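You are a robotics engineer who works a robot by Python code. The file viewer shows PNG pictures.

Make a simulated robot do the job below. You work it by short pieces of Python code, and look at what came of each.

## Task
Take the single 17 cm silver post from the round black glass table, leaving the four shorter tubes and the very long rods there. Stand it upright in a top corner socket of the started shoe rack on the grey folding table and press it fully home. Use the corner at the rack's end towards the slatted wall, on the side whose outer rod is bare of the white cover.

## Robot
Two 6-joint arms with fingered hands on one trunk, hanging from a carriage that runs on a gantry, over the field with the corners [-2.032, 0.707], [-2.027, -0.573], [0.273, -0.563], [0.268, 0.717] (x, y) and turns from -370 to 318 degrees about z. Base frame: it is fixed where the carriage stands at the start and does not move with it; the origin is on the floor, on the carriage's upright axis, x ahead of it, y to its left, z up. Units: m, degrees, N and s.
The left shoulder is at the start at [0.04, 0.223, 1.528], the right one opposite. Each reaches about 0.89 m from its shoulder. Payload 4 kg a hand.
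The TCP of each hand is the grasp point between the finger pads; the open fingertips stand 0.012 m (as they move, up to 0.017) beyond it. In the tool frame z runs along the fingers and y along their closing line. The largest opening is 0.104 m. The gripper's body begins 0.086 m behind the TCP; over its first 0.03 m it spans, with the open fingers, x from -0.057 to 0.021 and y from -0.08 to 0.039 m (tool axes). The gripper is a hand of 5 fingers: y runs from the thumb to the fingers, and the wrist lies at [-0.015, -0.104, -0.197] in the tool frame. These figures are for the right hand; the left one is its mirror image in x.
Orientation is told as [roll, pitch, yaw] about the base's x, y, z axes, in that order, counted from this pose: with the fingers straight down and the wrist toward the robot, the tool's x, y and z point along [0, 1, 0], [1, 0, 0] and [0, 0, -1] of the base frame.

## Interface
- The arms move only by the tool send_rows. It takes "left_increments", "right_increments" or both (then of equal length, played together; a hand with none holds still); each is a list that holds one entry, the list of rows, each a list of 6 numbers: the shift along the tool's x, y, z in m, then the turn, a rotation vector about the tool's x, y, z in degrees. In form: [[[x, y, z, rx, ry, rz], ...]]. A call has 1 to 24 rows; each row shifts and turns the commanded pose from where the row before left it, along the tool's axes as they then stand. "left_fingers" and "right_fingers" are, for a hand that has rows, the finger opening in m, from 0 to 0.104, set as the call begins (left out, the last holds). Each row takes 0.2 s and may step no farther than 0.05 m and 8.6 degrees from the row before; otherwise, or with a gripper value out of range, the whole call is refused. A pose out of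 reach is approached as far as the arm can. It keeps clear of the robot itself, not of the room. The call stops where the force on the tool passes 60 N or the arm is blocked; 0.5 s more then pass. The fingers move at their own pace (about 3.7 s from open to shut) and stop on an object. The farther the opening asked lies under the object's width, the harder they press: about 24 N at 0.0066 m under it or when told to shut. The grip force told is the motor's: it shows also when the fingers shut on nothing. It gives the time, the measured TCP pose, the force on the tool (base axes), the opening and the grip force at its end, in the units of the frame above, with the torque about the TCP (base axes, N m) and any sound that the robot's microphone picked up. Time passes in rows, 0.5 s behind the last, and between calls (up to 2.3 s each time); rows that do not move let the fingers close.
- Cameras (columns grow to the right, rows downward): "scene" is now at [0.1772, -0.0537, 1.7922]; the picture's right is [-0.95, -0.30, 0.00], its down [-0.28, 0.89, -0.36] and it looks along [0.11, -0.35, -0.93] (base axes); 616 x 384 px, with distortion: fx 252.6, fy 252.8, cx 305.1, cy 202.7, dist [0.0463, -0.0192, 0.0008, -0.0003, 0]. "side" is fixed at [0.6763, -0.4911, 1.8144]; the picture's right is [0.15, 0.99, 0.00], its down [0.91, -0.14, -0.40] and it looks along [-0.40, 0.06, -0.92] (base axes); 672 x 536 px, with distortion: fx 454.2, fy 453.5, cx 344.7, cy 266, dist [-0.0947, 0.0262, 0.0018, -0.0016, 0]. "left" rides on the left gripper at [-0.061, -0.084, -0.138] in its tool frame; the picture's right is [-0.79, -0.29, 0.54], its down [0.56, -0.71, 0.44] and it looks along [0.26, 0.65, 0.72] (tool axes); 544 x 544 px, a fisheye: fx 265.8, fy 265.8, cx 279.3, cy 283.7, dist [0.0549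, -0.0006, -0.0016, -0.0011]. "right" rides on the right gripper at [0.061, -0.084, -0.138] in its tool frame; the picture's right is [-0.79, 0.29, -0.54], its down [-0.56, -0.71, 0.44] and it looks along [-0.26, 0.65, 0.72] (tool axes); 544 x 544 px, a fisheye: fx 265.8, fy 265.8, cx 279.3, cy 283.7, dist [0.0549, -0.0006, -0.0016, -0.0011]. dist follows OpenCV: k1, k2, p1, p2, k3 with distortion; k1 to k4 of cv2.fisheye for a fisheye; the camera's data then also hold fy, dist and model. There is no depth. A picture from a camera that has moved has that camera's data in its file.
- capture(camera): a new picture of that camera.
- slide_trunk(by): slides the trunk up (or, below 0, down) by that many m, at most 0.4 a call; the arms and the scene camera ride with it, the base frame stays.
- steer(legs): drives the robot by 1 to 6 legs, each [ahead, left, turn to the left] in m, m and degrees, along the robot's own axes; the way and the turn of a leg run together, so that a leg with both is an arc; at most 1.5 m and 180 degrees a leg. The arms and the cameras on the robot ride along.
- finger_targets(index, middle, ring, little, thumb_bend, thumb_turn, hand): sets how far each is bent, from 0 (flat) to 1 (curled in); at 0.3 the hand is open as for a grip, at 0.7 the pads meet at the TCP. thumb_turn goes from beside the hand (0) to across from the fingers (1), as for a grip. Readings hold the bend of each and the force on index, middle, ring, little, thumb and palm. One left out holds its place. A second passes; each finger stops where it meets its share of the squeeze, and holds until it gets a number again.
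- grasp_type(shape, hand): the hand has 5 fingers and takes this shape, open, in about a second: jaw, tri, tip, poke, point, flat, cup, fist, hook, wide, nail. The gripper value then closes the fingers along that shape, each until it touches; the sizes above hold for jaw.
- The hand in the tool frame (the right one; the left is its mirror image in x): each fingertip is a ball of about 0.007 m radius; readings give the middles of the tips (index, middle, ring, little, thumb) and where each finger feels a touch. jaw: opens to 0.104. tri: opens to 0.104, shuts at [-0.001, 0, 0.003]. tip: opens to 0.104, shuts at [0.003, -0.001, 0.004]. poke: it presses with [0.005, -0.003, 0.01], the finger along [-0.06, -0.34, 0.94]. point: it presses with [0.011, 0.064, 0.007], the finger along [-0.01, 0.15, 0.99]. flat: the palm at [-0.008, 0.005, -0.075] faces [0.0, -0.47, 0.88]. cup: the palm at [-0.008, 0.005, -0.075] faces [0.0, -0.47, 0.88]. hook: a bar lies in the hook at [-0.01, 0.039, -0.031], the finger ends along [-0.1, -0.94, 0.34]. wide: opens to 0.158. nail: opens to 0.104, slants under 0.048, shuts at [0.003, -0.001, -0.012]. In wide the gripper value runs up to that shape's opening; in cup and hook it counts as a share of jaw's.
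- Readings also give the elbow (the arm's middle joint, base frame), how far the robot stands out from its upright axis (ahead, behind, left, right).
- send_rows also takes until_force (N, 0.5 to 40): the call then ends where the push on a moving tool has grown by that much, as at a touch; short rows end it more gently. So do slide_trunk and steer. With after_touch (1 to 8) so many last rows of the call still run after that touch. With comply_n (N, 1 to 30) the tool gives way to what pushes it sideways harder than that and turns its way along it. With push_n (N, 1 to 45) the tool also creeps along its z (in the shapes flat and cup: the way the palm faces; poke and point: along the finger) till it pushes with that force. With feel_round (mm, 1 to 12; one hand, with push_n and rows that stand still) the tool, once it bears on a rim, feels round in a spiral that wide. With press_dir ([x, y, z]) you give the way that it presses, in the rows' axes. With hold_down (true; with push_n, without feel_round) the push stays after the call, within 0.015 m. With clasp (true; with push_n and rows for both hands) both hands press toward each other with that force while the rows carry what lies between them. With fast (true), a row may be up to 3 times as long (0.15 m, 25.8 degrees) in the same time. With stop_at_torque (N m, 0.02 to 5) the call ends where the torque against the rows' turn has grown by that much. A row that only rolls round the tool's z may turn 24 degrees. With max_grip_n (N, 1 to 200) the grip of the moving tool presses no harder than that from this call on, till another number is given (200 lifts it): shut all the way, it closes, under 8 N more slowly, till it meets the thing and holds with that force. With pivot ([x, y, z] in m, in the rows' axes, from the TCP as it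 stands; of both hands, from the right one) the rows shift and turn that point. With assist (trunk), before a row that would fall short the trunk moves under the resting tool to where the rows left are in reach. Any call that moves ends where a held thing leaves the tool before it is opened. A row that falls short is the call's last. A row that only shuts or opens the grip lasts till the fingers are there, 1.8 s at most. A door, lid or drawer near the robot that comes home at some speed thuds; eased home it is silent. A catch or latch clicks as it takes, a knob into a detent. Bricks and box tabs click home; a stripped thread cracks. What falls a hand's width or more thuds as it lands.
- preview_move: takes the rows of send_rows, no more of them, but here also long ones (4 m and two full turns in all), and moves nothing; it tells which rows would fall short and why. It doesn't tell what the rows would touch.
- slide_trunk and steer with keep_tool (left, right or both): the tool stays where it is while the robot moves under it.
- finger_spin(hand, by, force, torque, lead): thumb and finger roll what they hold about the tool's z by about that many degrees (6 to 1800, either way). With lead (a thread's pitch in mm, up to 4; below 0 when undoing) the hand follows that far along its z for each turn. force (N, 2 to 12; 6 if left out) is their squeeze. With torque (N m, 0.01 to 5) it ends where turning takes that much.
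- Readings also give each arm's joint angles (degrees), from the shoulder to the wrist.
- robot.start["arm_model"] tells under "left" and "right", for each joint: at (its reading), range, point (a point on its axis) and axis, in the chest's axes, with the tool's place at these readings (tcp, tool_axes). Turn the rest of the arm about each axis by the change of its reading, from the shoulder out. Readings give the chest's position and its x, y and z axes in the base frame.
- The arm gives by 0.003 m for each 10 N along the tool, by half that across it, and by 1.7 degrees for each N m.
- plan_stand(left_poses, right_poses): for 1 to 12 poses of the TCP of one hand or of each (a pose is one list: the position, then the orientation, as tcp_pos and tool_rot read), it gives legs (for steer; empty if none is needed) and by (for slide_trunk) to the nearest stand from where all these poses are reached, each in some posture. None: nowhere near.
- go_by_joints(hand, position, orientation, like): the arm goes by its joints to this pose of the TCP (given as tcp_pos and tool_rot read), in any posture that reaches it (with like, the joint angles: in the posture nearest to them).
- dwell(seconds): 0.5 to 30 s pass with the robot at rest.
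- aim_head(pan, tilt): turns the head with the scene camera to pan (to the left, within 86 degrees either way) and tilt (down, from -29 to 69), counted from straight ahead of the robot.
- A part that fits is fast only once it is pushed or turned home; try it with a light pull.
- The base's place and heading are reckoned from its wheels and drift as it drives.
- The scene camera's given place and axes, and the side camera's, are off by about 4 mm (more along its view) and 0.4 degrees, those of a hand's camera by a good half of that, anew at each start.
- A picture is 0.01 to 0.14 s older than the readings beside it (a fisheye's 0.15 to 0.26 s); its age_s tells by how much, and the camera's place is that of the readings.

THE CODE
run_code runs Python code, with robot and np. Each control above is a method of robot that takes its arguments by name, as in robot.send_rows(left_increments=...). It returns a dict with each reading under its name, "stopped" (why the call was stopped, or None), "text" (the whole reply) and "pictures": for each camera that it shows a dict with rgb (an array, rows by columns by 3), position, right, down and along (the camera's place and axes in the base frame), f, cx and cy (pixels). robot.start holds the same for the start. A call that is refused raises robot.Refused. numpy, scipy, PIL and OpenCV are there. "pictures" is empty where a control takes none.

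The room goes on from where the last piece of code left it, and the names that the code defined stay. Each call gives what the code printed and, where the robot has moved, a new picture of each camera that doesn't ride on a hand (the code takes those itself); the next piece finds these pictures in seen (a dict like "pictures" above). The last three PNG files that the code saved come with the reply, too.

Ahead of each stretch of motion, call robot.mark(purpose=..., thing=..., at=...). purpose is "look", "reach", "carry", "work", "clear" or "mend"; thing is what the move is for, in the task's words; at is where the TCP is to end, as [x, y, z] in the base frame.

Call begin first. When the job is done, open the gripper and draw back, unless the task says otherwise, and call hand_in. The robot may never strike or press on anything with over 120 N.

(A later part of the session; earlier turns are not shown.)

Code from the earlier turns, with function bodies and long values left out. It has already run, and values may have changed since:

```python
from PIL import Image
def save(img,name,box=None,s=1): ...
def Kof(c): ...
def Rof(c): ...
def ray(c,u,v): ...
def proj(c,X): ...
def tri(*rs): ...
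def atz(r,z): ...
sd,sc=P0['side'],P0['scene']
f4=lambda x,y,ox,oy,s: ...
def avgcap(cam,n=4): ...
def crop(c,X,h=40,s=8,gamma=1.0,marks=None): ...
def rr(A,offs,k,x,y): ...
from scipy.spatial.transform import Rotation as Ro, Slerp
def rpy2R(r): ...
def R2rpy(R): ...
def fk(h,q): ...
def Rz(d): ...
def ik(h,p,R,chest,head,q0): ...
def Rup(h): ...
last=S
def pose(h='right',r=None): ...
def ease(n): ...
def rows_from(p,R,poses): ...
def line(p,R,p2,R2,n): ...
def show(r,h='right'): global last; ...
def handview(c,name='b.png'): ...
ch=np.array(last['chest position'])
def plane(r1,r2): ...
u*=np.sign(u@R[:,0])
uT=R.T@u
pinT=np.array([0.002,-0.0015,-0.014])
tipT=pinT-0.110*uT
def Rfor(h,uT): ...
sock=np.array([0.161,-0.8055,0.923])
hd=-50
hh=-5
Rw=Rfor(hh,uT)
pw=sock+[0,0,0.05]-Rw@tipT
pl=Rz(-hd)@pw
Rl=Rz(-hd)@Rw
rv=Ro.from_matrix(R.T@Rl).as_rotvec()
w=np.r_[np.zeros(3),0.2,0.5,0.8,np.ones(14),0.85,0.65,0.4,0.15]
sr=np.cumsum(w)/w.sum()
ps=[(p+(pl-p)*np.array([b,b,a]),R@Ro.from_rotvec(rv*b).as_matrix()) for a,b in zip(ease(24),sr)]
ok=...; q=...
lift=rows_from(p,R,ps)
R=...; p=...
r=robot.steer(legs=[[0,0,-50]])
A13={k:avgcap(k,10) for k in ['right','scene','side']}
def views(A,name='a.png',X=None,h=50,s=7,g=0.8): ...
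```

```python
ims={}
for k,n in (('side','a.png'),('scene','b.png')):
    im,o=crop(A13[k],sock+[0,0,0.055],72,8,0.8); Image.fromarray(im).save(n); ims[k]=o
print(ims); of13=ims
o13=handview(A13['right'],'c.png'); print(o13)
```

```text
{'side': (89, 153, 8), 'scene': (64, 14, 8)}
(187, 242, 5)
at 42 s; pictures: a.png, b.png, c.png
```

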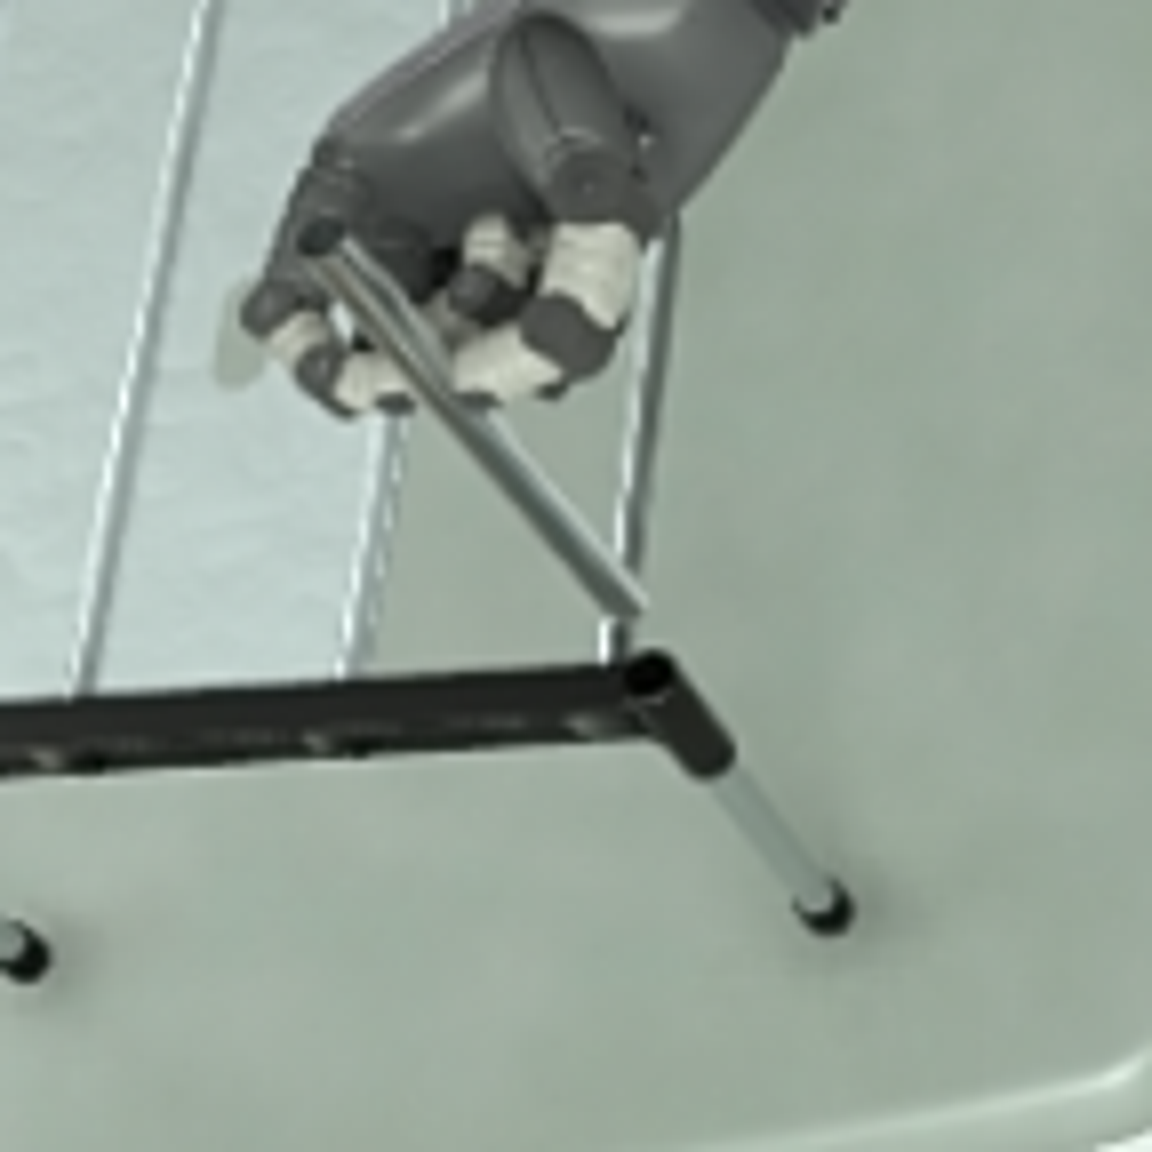

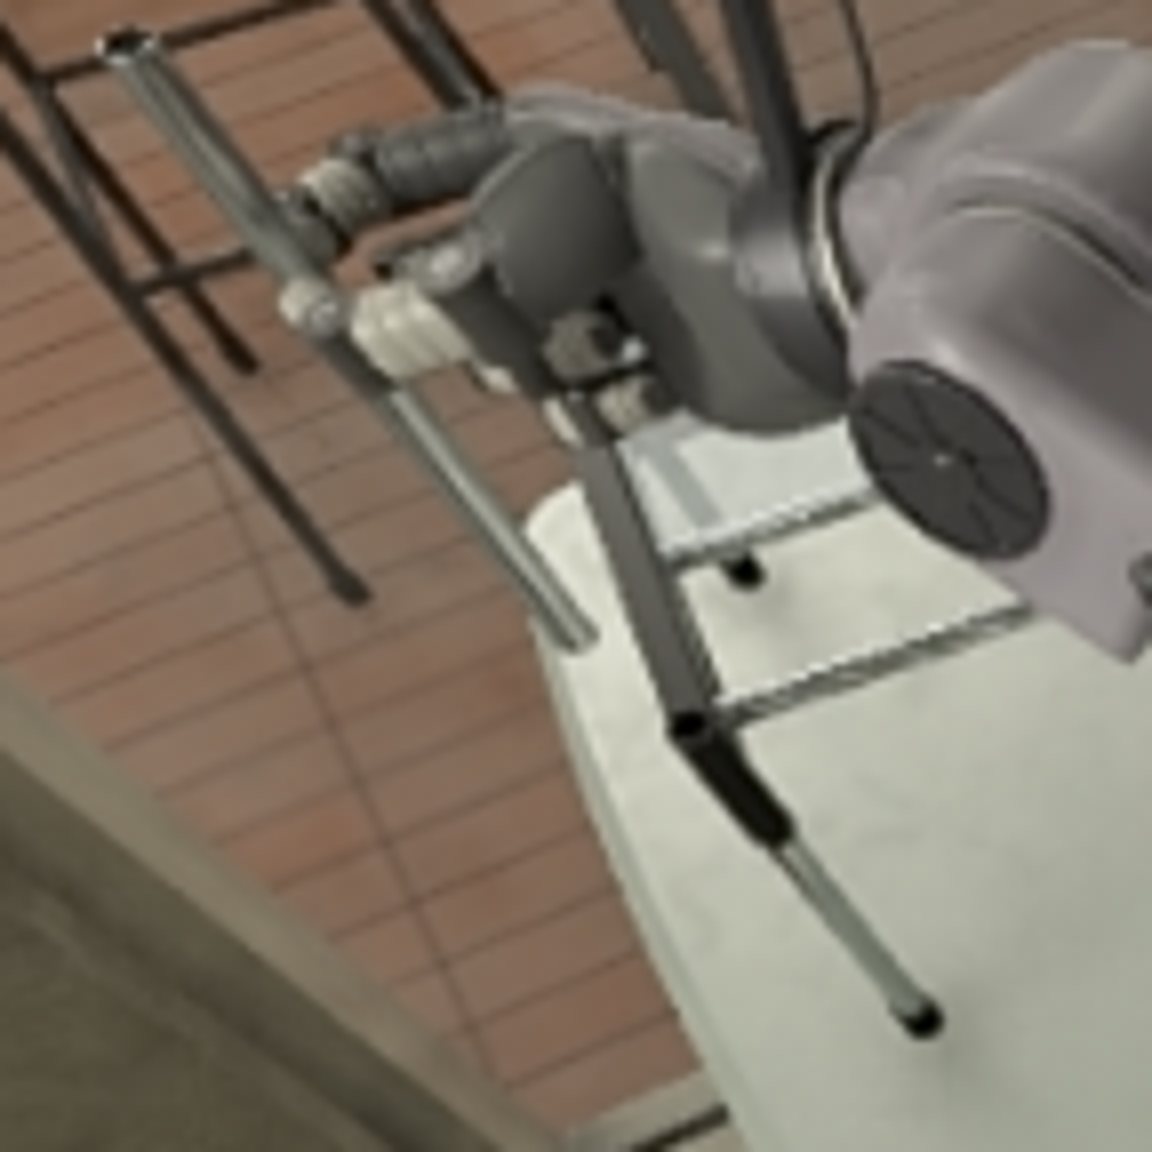

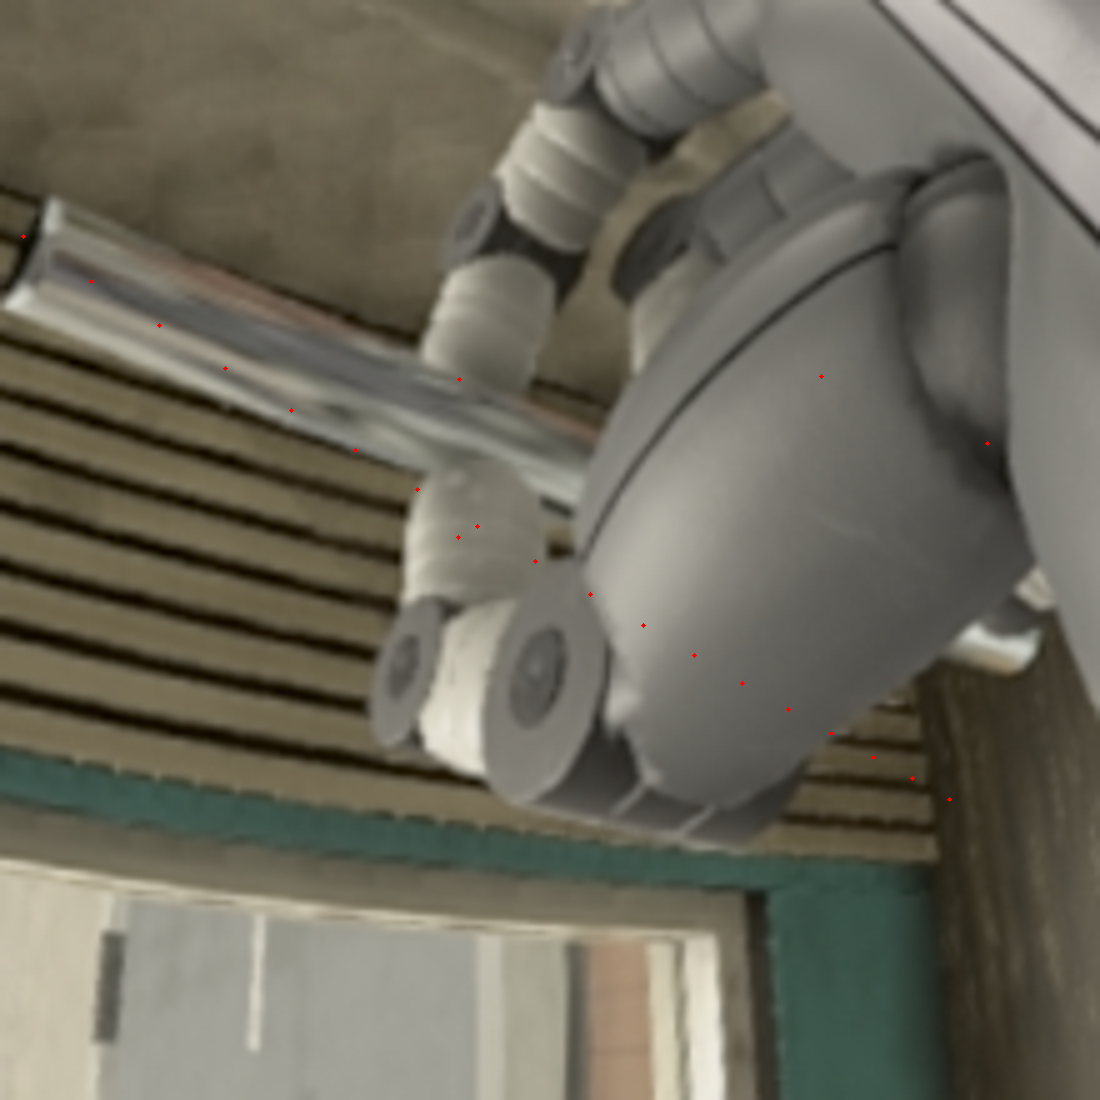

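```python
def T2(A,of,a,b): return tri(rr(A,of,'side',*a),rr(A,of,'scene',*b))
top=T2(A13,of13,(320,240),(127,46)); tip=T2(A13,of13,(626,604),(577,638)); so=T2(A13,of13,(649,674),(689,724)); ft=T2(A13,of13,(826,911),(921,1019))
print('top',top,'\ntip',tip,'\nsock',so,'\nfoot',ft)
u=top[0]-tip[0]; print(np.linalg.norm(u),u/np.linalg.norm(u)); v=so[0]-ft[0]; print(v/np.linalg.norm(v))
p,R=pose(); print('tool',R.T@(top[0]-p),R.T@(tip[0]-p),R.T@u/np.linalg.norm(u))
c=A13['right']
for X,uv in ((top[0],(24,250)),(tip[0],(1027,645))):
    o,d=ray(c,*f4(*uv,*o13)); print((X-o)-d*((X-o)@d))
print('far socket',tri(ray(c,*f4(763,376,0,0,2)),ray(sd,*f4(106,900,30,20,4))))
```

```text
top (array([ 0.1653, -0.8033,  1.1423]), [0.0024583800356717655, 0.0024583800356717594]) 
tip (array([ 0.1697, -0.7926,  0.9756]), [0.002028847165084041, 0.0020288471650840695]) 
sock (array([ 0.1615, -0.8048,  0.9235]), [0.0018220722216345394, 0.0018220722216345606]) 
foot (array([ 0.1622, -0.805 ,  0.7596]), [0.002024332961595046, 0.002024332961595037])
0.1671017059093238 [-0.0264 -0.0642  0.9976]
[-0.0047  0.001   1.    ]
tool [ 0.0572 -0.0225 -0.0131] [-0.1056  0.0148 -0.0068] [ 0.974  -0.2233 -0.0378]
[0.0054 0.0081 0.0005]
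[0.007  0.0071 0.0019]
far socket (array([ 0.1336, -1.0723,  0.9206]), [0.001874290892500025, 0.001874290892500097])
at 42 s; pictures: none, as the robot has not moved
```

```python
def rotto(a,b):
    a=a/np.linalg.norm(a); b=np.array(b,float)/np.linalg.norm(b); ax=np.cross(a,b); s=np.linalg.norm(ax)
    return np.eye(3) if s<1e-9 else Ro.from_rotvec(ax/s*np.arctan2(s,a@b)).as_matrix()
p,R=pose(); uT=R.T@u/np.linalg.norm(u); tipT=pinT-0.109*uT
R2=rotto(u,[-0.002,0,1])@R
tipw=p+R@tipT+(so[0]+[0,0,0.008]-tip[0]); p2=tipw-R2@tipT; print(p2)
robot.mark(purpose='carry',thing='17 cm silver post',at=[float(x) for x in p2])
r=robot.send_rows(right_increments=[rows_from(p,R,line(p,R,p2,R2,8))]); show(r)
A14={k:avgcap(k,12) for k in ['right','scene','side']}; r14=r
of14={}
for k,n in (('side','a.png'),('scene','b.png')):
    im,o=crop(A14[k],sock+[0,0,0.045],64,9,0.8); Image.fromarray(im).save(n); of14[k]=o
print(of14)
oz14=views(A14,'c.png',X=sock+[0,0,0.005],h=18,s=20,g=0.7)
```

```text
[ 0.1713 -0.8149  1.0368]
stopped: None
  time_s 43.9
  right_tcp_pos [0.1714, -0.8156, 1.035]
  right_tool_rot [87.7, 13.0, -95.2]
  right_ft_force [-0.1, 0.3, 1.2]
  right_ft_torque [-0.01, -0.01, -0.01]
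  right_width 0.0066
  right_grasp_force 12.2
  right_shape nail
  right_bend [0.75, 1.0, 1.0, 1.0, 0.5, 1.0]
  right_finger forces [11.7, 0.1, 0.0, 0.0, 11.8, 0.1]
  right_fingertips [[0.0063, 0.0076, -0.0113], [-0.0101, -0.0023, -0.0588], [-0.027, -0.0035, -0.0664], [-0.0425, -0.0069, -0.0699], [0.0002, -0.0127, -0.0132]]
  right_touch [[0.0058, 0.0041, -0.0123], None, None, None, [0.0013, -0.0081, -0.0129]]
  right_joint angles [31.5, 26.3, 0.0, 85.3, 42.8, -38.4, 83.3]
  right_elbow [-0.1425, -0.4156, 0.9503]
  right joints allow a turn about the tool's z of [100.0, -20.0]
  robot x, y, heading [-0.0004, 0.0034, -49.8]
  chest position [-0.0, 0.0006, 1.1995]
{'side': (98, 163, 9), 'scene': (75, 26, 9)}
{'side': (151, 218, 20), 'scene': (130, 83, 20)}
at 44 s; pictures: scene, side, a.png, b.png, c.png
```

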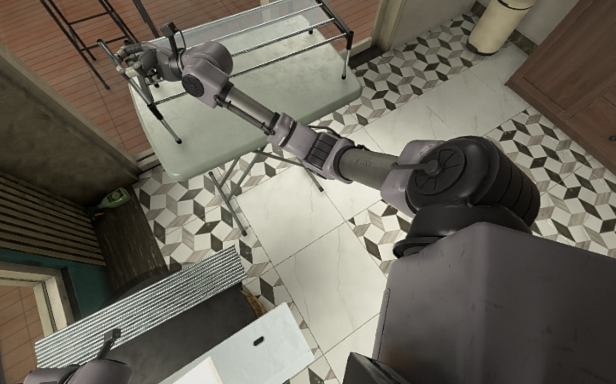

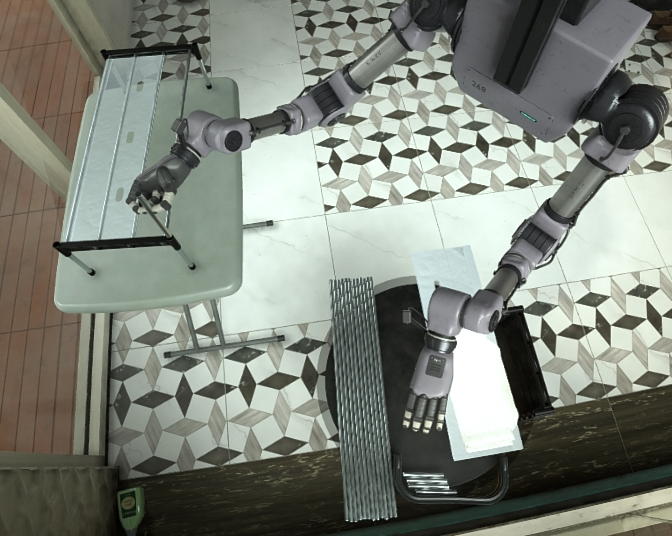

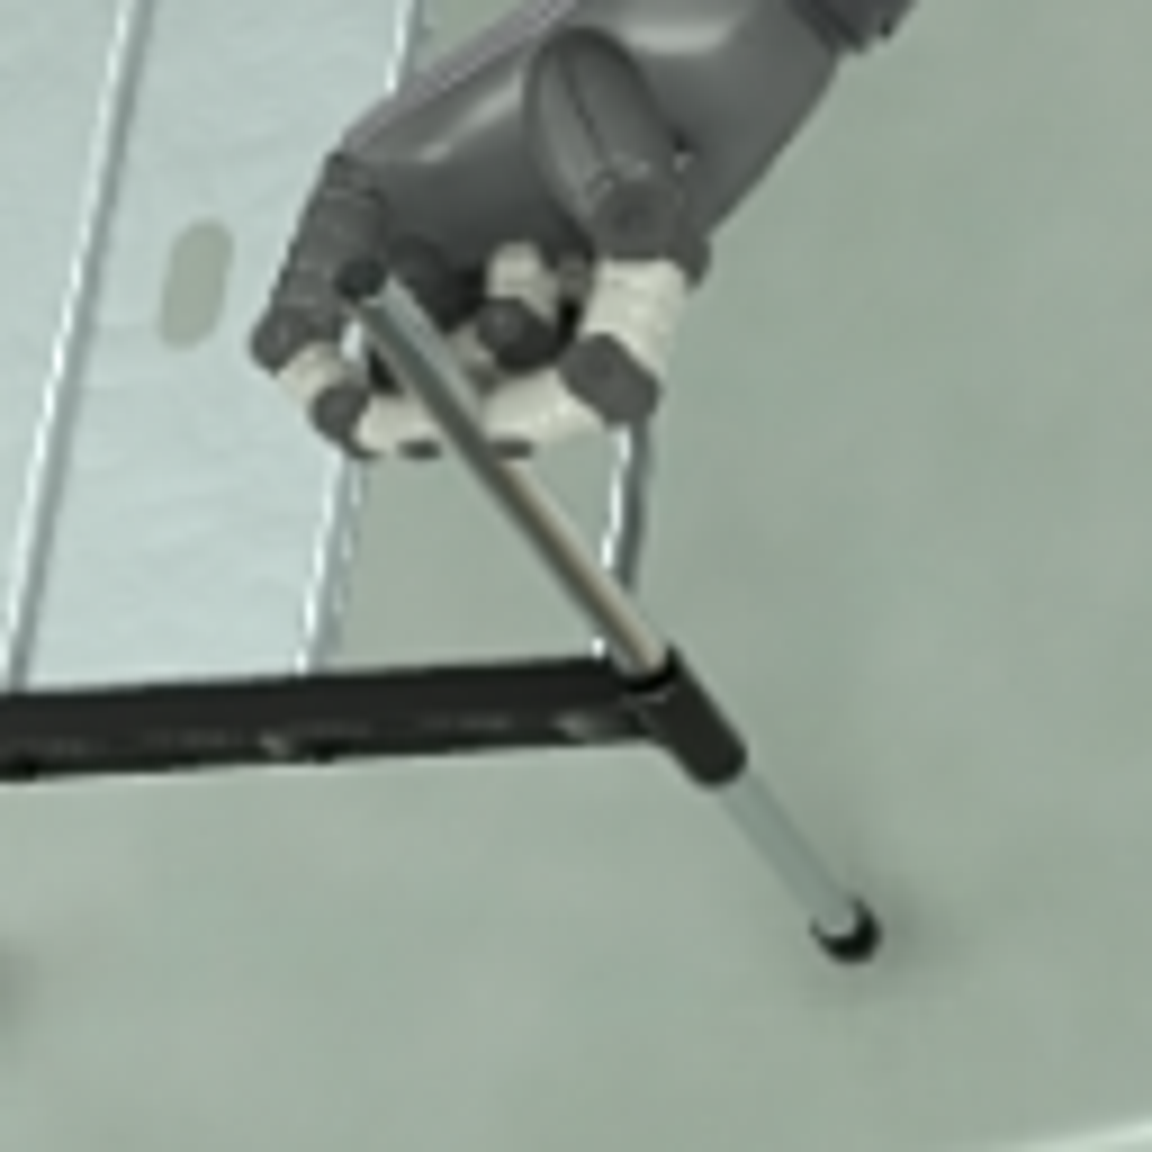

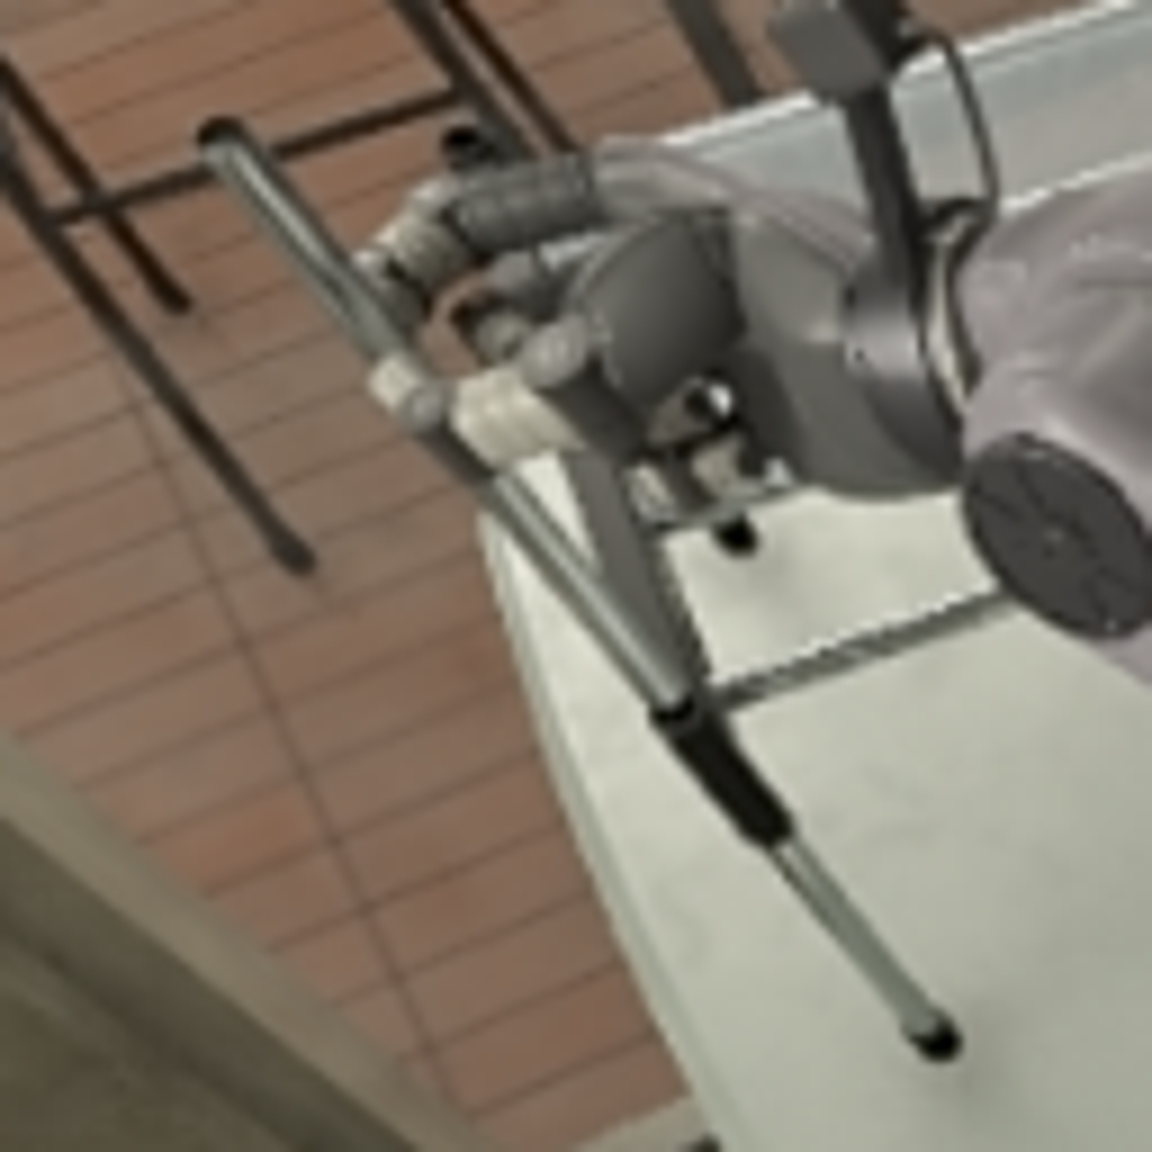

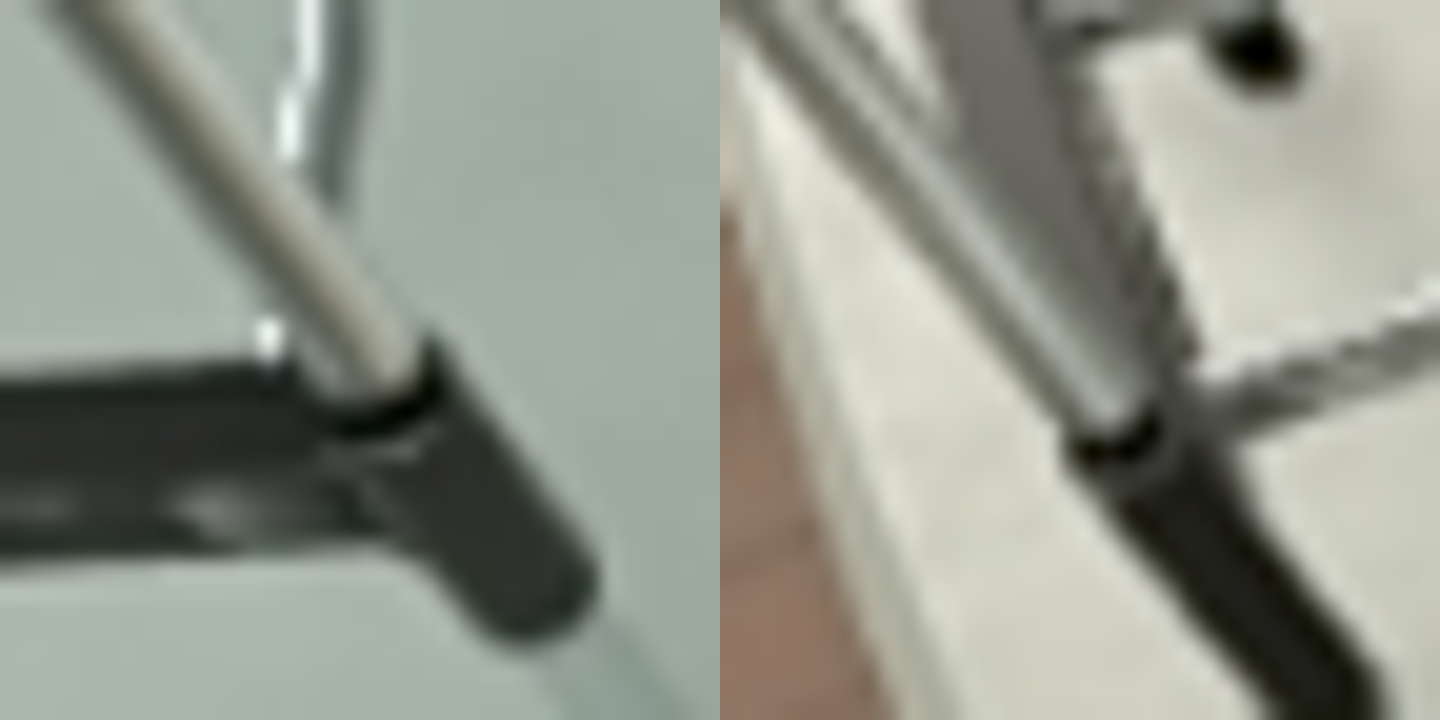

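```python
from scipy.ndimage import map_coordinates
def rect(c,uv0,zr=(-0.06,0.07),w=0.025,res=0.000125):
    o,d=ray(c,*uv0); X0=o+d*((so[0]-o)@d)
    lat=np.cross(d,[0,0,1]); lat/=np.linalg.norm(lat)
    a=np.arange(-w,w,res); z=np.arange(zr[1],zr[0],-res)
    X=X0+a[None,:,None]*lat+z[:,None,None]*np.array([0,0,1.])
    uv=proj(c,X.reshape(-1,3))
    im=np.stack([map_coordinates(c['rgb'][...,i],[uv[:,1],uv[:,0]],order=3) for i in range(3)],-1).reshape(len(z),len(a),3)
    return im,a,z,lat
uvS={'side':f4(649,674,*of13['side']),'scene':f4(689,724,*of13['scene'])}
def rectshow(As,name='a.png',**kw):
    out=[]
    for k in ['side','scene']:
        for A in As:
            im,a,z,lat=rect(A[k],uvS[k],**kw); im=(255*(np.clip(im,0,255)/255)**0.7).astype(np.uint8).copy()
            for x in (-0.006,0,0.006): im[::8,np.argmin(abs(a-x))]=(255,0,0)
            for zz in np.arange(-0.2,0.2,0.01):
                if z[-1]<zz<z[0]: im[np.argmin(abs(z-zz)),:(60 if abs(zz)<1e-6 else 15)]=(255,0,0)
            out.append(im)
        print(k,'right is',lat)
    Image.fromarray(np.hstack(out)).save(name)
rectshow([A13,A14])
def edges(c,k,z0,z1):
    im,a,z,lat=rect(c,uvS[k],zr=(z0,z1)); pr=im.mean(0); g=np.linalg.norm(np.gradient(pr,axis=0),axis=1); sg=np.gradient(pr.mean(1))
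    return [(round(a[i]*1000,2),round(float(g[i]*np.sign(sg[i])),1)) for i in range(1,len(a)-1) if g[i]>g[i-1] and g[i]>=g[i+1] and g[i]>0.6 and abs(a[i])<0.013]
for k in ['side','scene']:
    for zz in [(-0.13,-0.10),(-0.10,-0.07),(-0.045,-0.03),(0.012,0.022),(0.025,0.045),(0.05,0.07),(0.07,0.09)]:
        print(k,zz,[(float(a),b) for a,b in edges(A14[k],k,*zz)])
```

```text
side right is [-0.5208  0.8537  0.    ]
scene right is [-0.9904 -0.1383  0.    ]
side (-0.13, -0.1) [(-6.12, -1.3), (5.75, 1.0)]
side (-0.1, -0.07) [(-6.5, -1.7), (5.75, 1.5)]
side (-0.045, -0.03) [(-13.0, 0.7), (-9.0, -8.1), (7.63, 7.0)]
side (0.012, 0.022) [(-8.37, 8.1), (-5.37, -5.1), (-2.5, -3.0), (0.88, 4.6), (5.63, -1.9), (7.75, 1.3)]
side (0.025, 0.045) [(-4.87, -4.6), (1.13, 4.7), (6.13, -4.2), (10.38, 1.6)]
side (0.05, 0.07) [(-4.25, -5.5), (1.88, 4.9), (5.88, -2.1), (8.25, 2.4), (10.88, -2.2)]
side (0.07, 0.09) [(-4.5, -5.2), (1.5, 4.9), (2.5, 4.9), (5.88, -2.7), (8.25, 0.9)]
scene (-0.13, -0.1) [(-7.0, -4.1), (4.75, 4.1)]
scene (-0.1, -0.07) [(-7.12, -6.9), (-3.25, 2.7), (0.63, -1.4), (4.88, 4.9)]
scene (-0.045, -0.03) [(-9.12, -10.2), (7.0, 10.1), (11.38, -1.1)]
scene (0.012, 0.022) [(-6.5, -8.0), (-1.62, 5.4), (2.25, -4.1), (10.5, -1.2)]
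scene (0.025, 0.045) [(-10.5, 0.8), (-6.37, -7.7), (-1.12, 5.3), (2.5, -5.0)]
scene (0.05, 0.07) [(-10.37, 2.2), (-6.5, -9.0), (-1.12, 6.2), (2.25, -5.2), (5.5, 8.5), (9.75, -4.7)]
scene (0.07, 0.09) [(-10.62, 1.0), (-6.75, -3.2), (-0.37, 5.2), (2.63, -1.8), (5.63, 5.6)]
at 44 s; pictures: a.png
```

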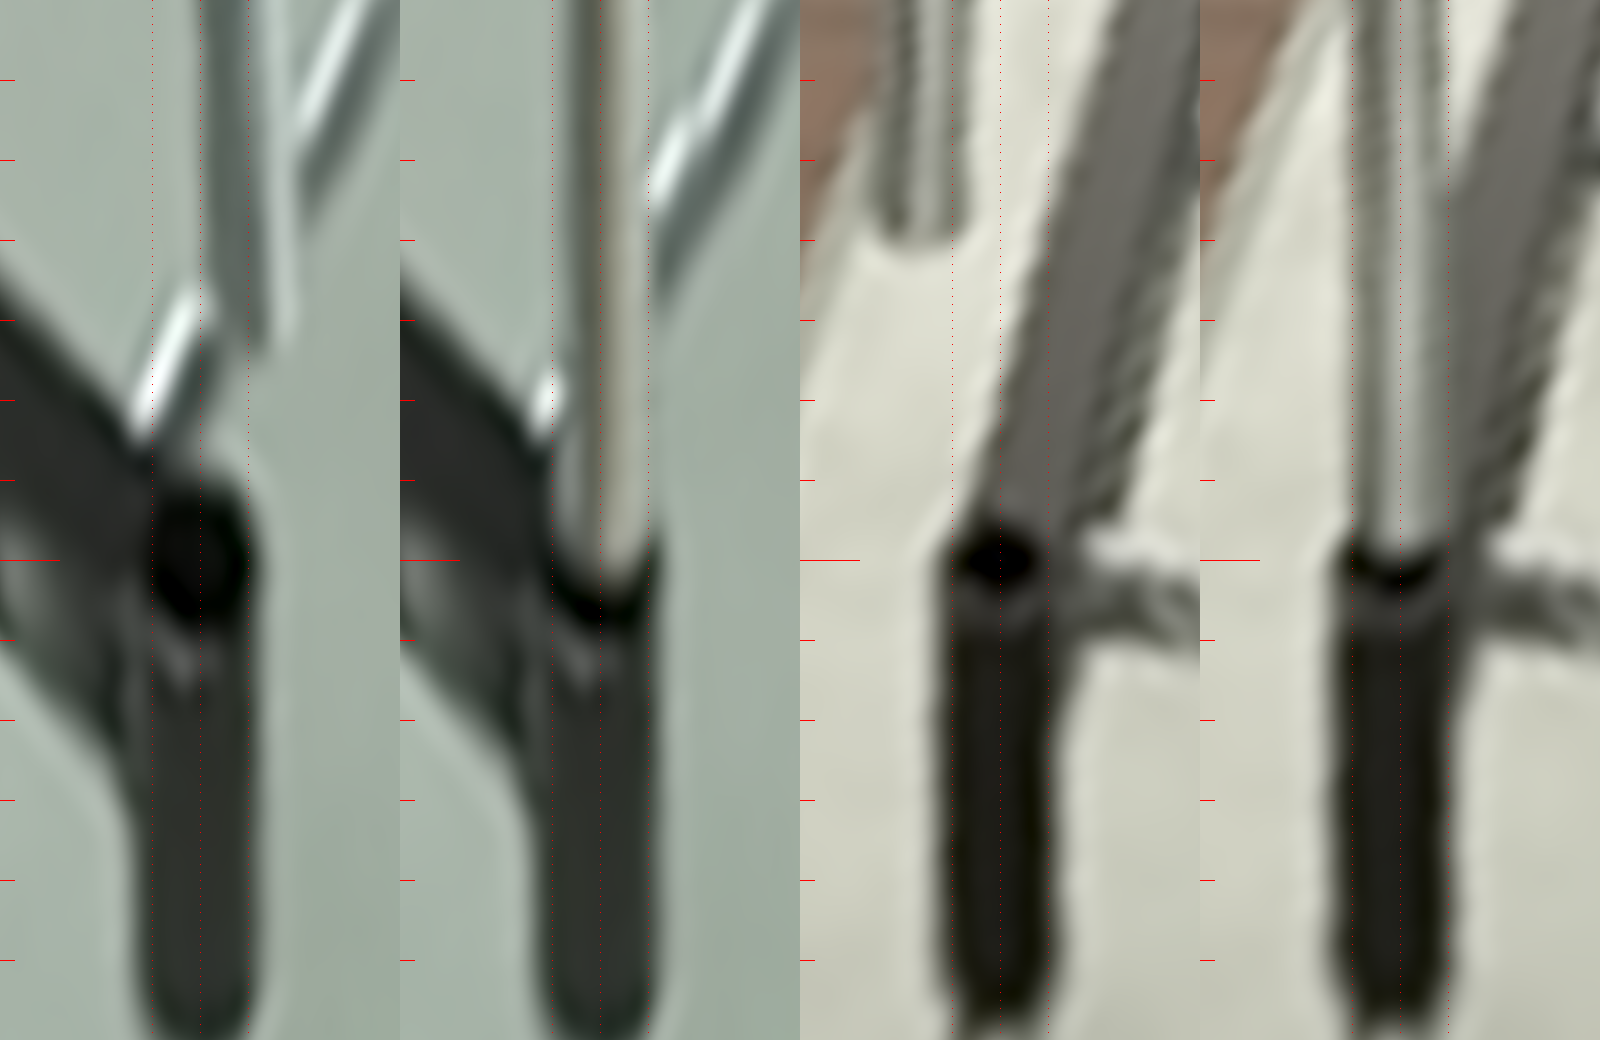

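```python
def wrows(ds):
    p,R=pose(); return [[float(x) for x in np.r_[R.T@np.array(d,float),0,0,0]] for d in ds]
p,R=pose()
robot.mark(purpose='carry',thing='17 cm silver post into the top corner socket',at=[float(x) for x in p+[0.0006,-0.0003,-0.024]])
r=robot.send_rows(right_increments=[wrows([[0.00065,-0.0003,-0.001]]+[[0,0,-0.001]]*23)],until_force=4); show(r)
A15={k:avgcap(k,10) for k in ['right','scene','side']}; r15=r
rectshow([A14,A15]); o15=handview(A15['right'],'b.png')
```

```text
stopped: stopped in row 15 (right hand): the force on the tool changed by as much as was asked; the commanded pose now lies on the row's line, as far along as the tool got
  time_s 47.4
  right_tcp_pos [0.1724, -0.8152, 1.0252]
  right_tool_rot [87.7, 12.9, -95.2]
  right_ft_force [0.1, 0.8, 1.0]
  right_ft_torque [-0.01, 0.05, 0.0]
  right_width 0.0065
  right_grasp_force 11.5
  right_shape nail
  right_bend [0.75, 1.0, 1.0, 1.0, 0.5, 1.0]
  right_finger forces [11.8, 0.0, 0.0, 0.0, 11.8, 0.0]
  right_fingertips [[0.0063, 0.0076, -0.0113], [-0.0101, -0.0023, -0.0588], [-0.027, -0.0035, -0.0664], [-0.0425, -0.0069, -0.0699], [0.0006, -0.0124, -0.0133]]
  right_touch [[0.006, 0.004, -0.0128], None, None, None, [0.002, -0.0077, -0.0128]]
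  right_joint angles [31.2, 26.0, 0.0, 84.2, 43.6, -37.3, 81.9]
  right_elbow [-0.1378, -0.4136, 0.9539]
  right joints allow a turn about the tool's z of [100.0, -20.0]
  robot x, y, heading [-0.0004, 0.0034, -49.8]
  chest position [0.0001, 0.0004, 1.1994]
  stopped in row 15 (right hand) the force on the tool changed by as much as was asked; the commanded pose now lies on the row's line, as far along as the tool got
side right is [-0.5208  0.8537  0.    ]
scene right is [-0.9904 -0.1383  0.    ]
at 47 s; pictures: scene, side, a.png, b.png
```

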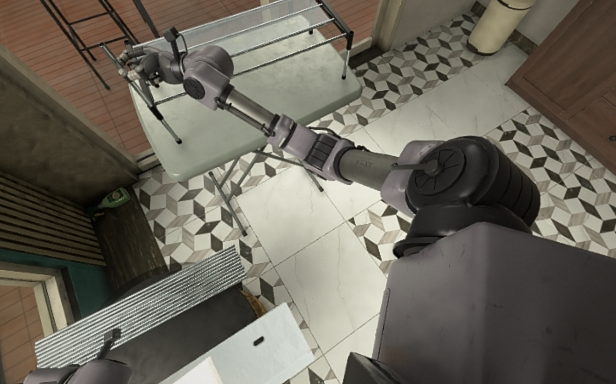

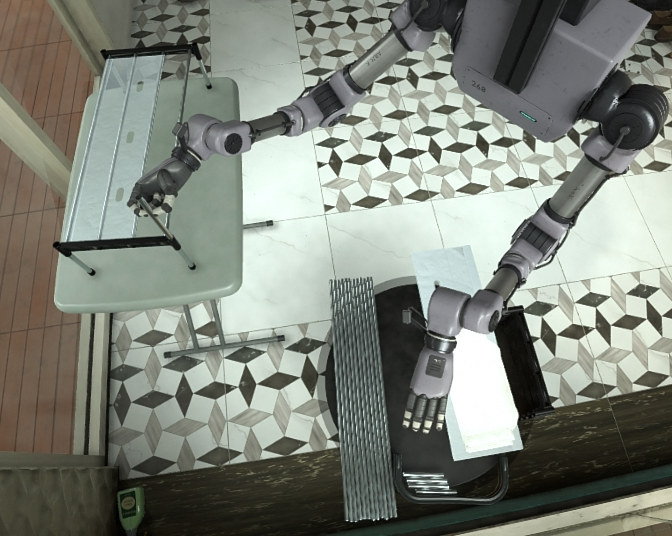

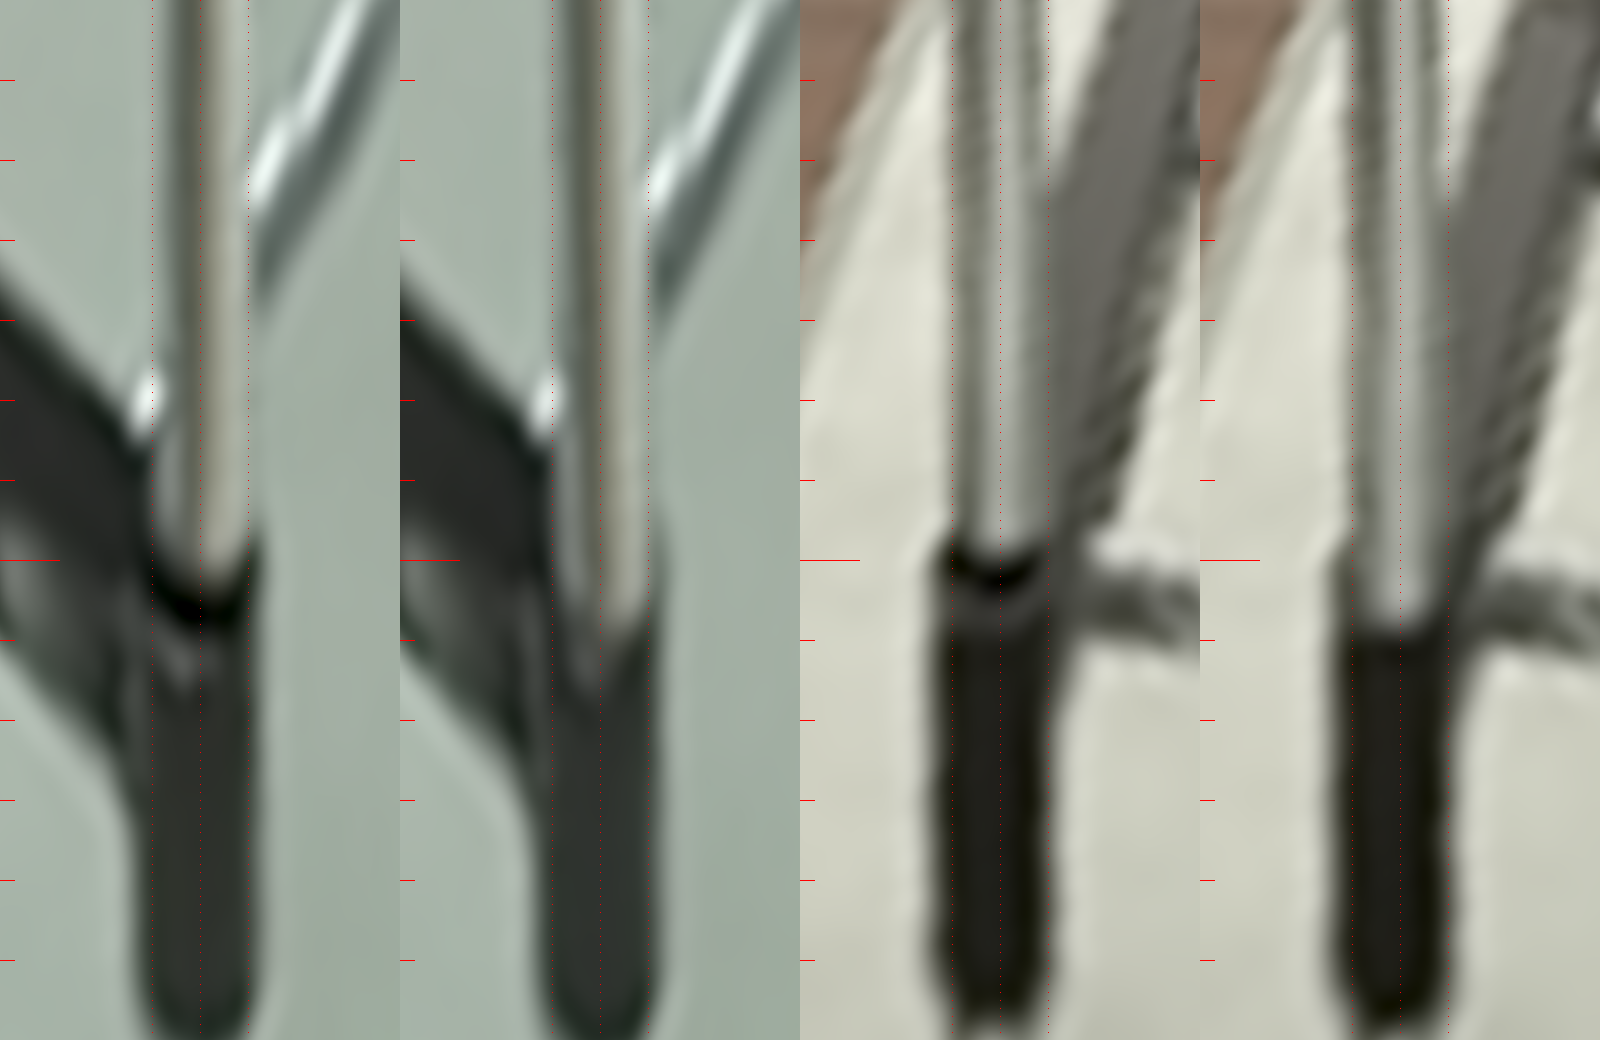

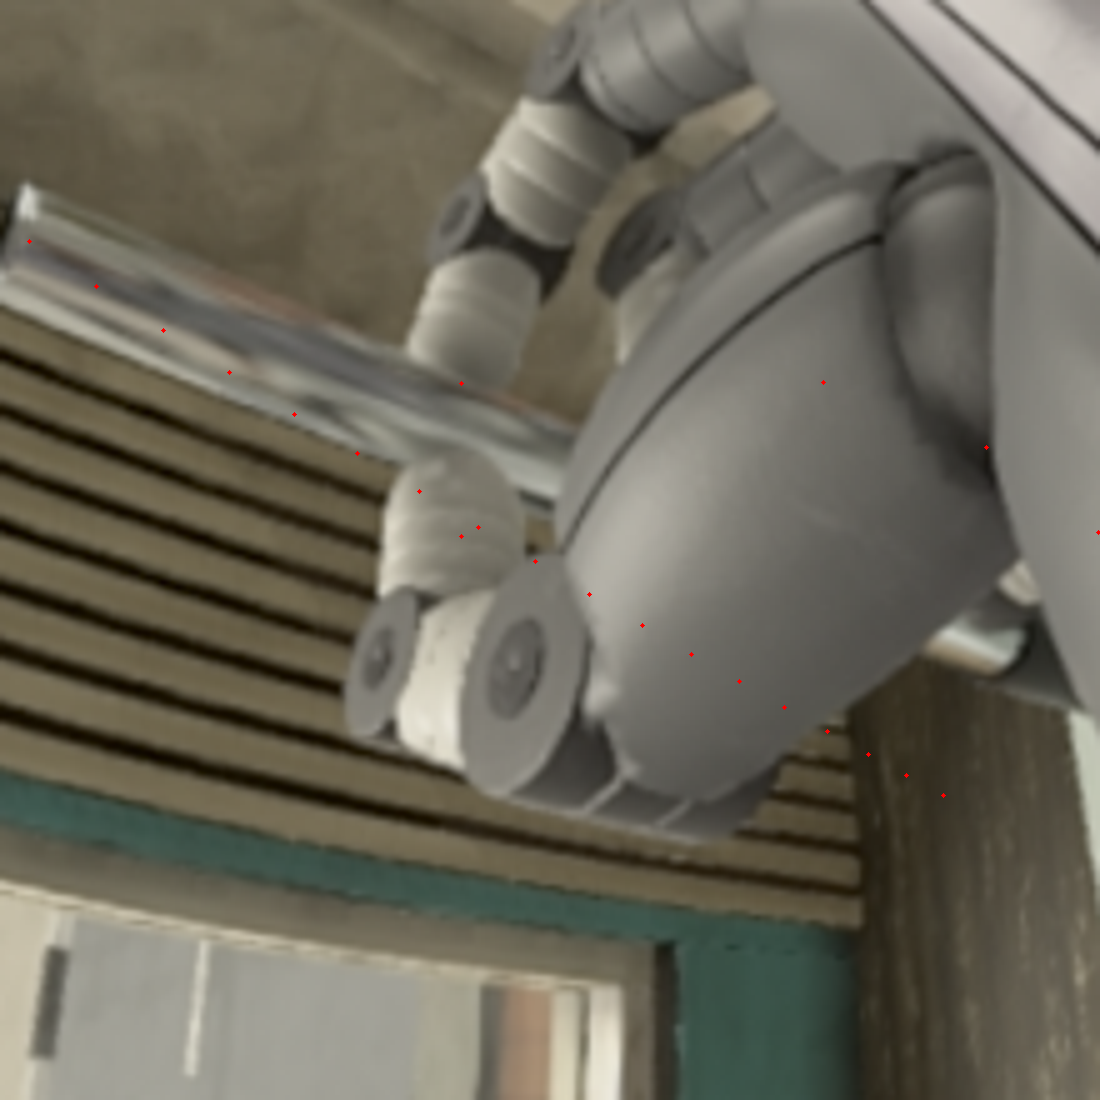

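```python
for k in ['side','scene']:
    for zz in [(-0.045,-0.03),(-0.003,0.003),(0.004,0.011),(0.012,0.022),(0.025,0.045),(0.05,0.07)]:
        print(k,zz,[(float(a),b) for a,b in edges(A15[k],k,*zz)])
def zoom(c,box,s,g=0.7):
    im=(255*(np.clip(c['rgb'],0,255)/255.)**g).astype(np.uint8)
    return np.array(Image.fromarray(im).crop(box).resize(((box[2]-box[0])*s,(box[3]-box[1])*s),Image.BICUBIC))
Image.fromarray(np.hstack([zoom(A['right'],(372,348,417,393),12) for A in (A13,A14,A15)])).save('b.png')
rectshow([A14,A15],'a.png',zr=(0.08,0.2))
Image.fromarray(np.hstack([zoom(A['right'],(178,272,223,317),12) for A in (A13,A14,A15)])).save('c.png')
```

```text
side (-0.045, -0.03) [(-8.87, -7.9), (7.75, 6.8)]
side (-0.003, 0.003) [(-8.62, -0.6), (-5.37, 6.0), (-2.12, -3.3), (1.25, 4.7), (5.63, -5.4), (8.63, 5.1)]
side (0.004, 0.011) [(-5.62, 6.0), (-2.5, -3.7), (0.63, 4.4), (2.38, 4.0), (5.25, -3.3), (8.0, 2.5)]
side (0.012, 0.022) [(-8.5, 7.8), (-5.12, -4.4), (-3.37, -4.0), (1.5, 4.8), (5.13, -2.4), (7.5, 1.5)]
side (0.025, 0.045) [(-5.37, -4.4), (0.25, 4.5), (2.25, 4.5), (5.88, -5.0)]
side (0.05, 0.07) [(-5.25, -4.7), (1.88, 5.2), (5.25, -3.0), (7.75, 1.6), (9.88, -0.7), (12.13, 1.6)]
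scene (-0.045, -0.03) [(-9.0, -10.2), (7.0, 10.0), (11.38, -1.1)]
scene (-0.003, 0.003) [(-12.37, 0.8), (-8.62, -9.2), (-2.0, 4.2), (2.75, -5.1), (11.0, 6.0)]
scene (0.004, 0.011) [(-10.12, 1.0), (-6.62, -9.3), (-2.25, 5.0), (2.5, -3.6), (7.25, -2.2), (10.63, 1.1)]
scene (0.012, 0.022) [(-10.5, 0.6), (-6.87, -8.0), (-2.0, 3.8), (2.5, -3.9), (10.13, -1.1), (12.63, 0.6)]
scene (0.025, 0.045) [(-10.62, 0.9), (-6.75, -8.2), (-1.25, 5.1), (2.38, -4.8)]
scene (0.05, 0.07) [(-6.75, -9.2), (-1.37, 7.6), (2.0, -6.3), (5.13, 9.3), (9.5, -4.7)]
side right is [-0.5208  0.8537  0.    ]
scene right is [-0.9904 -0.1383  0.    ]
at 47 s; pictures: b.png, a.png, c.png
```

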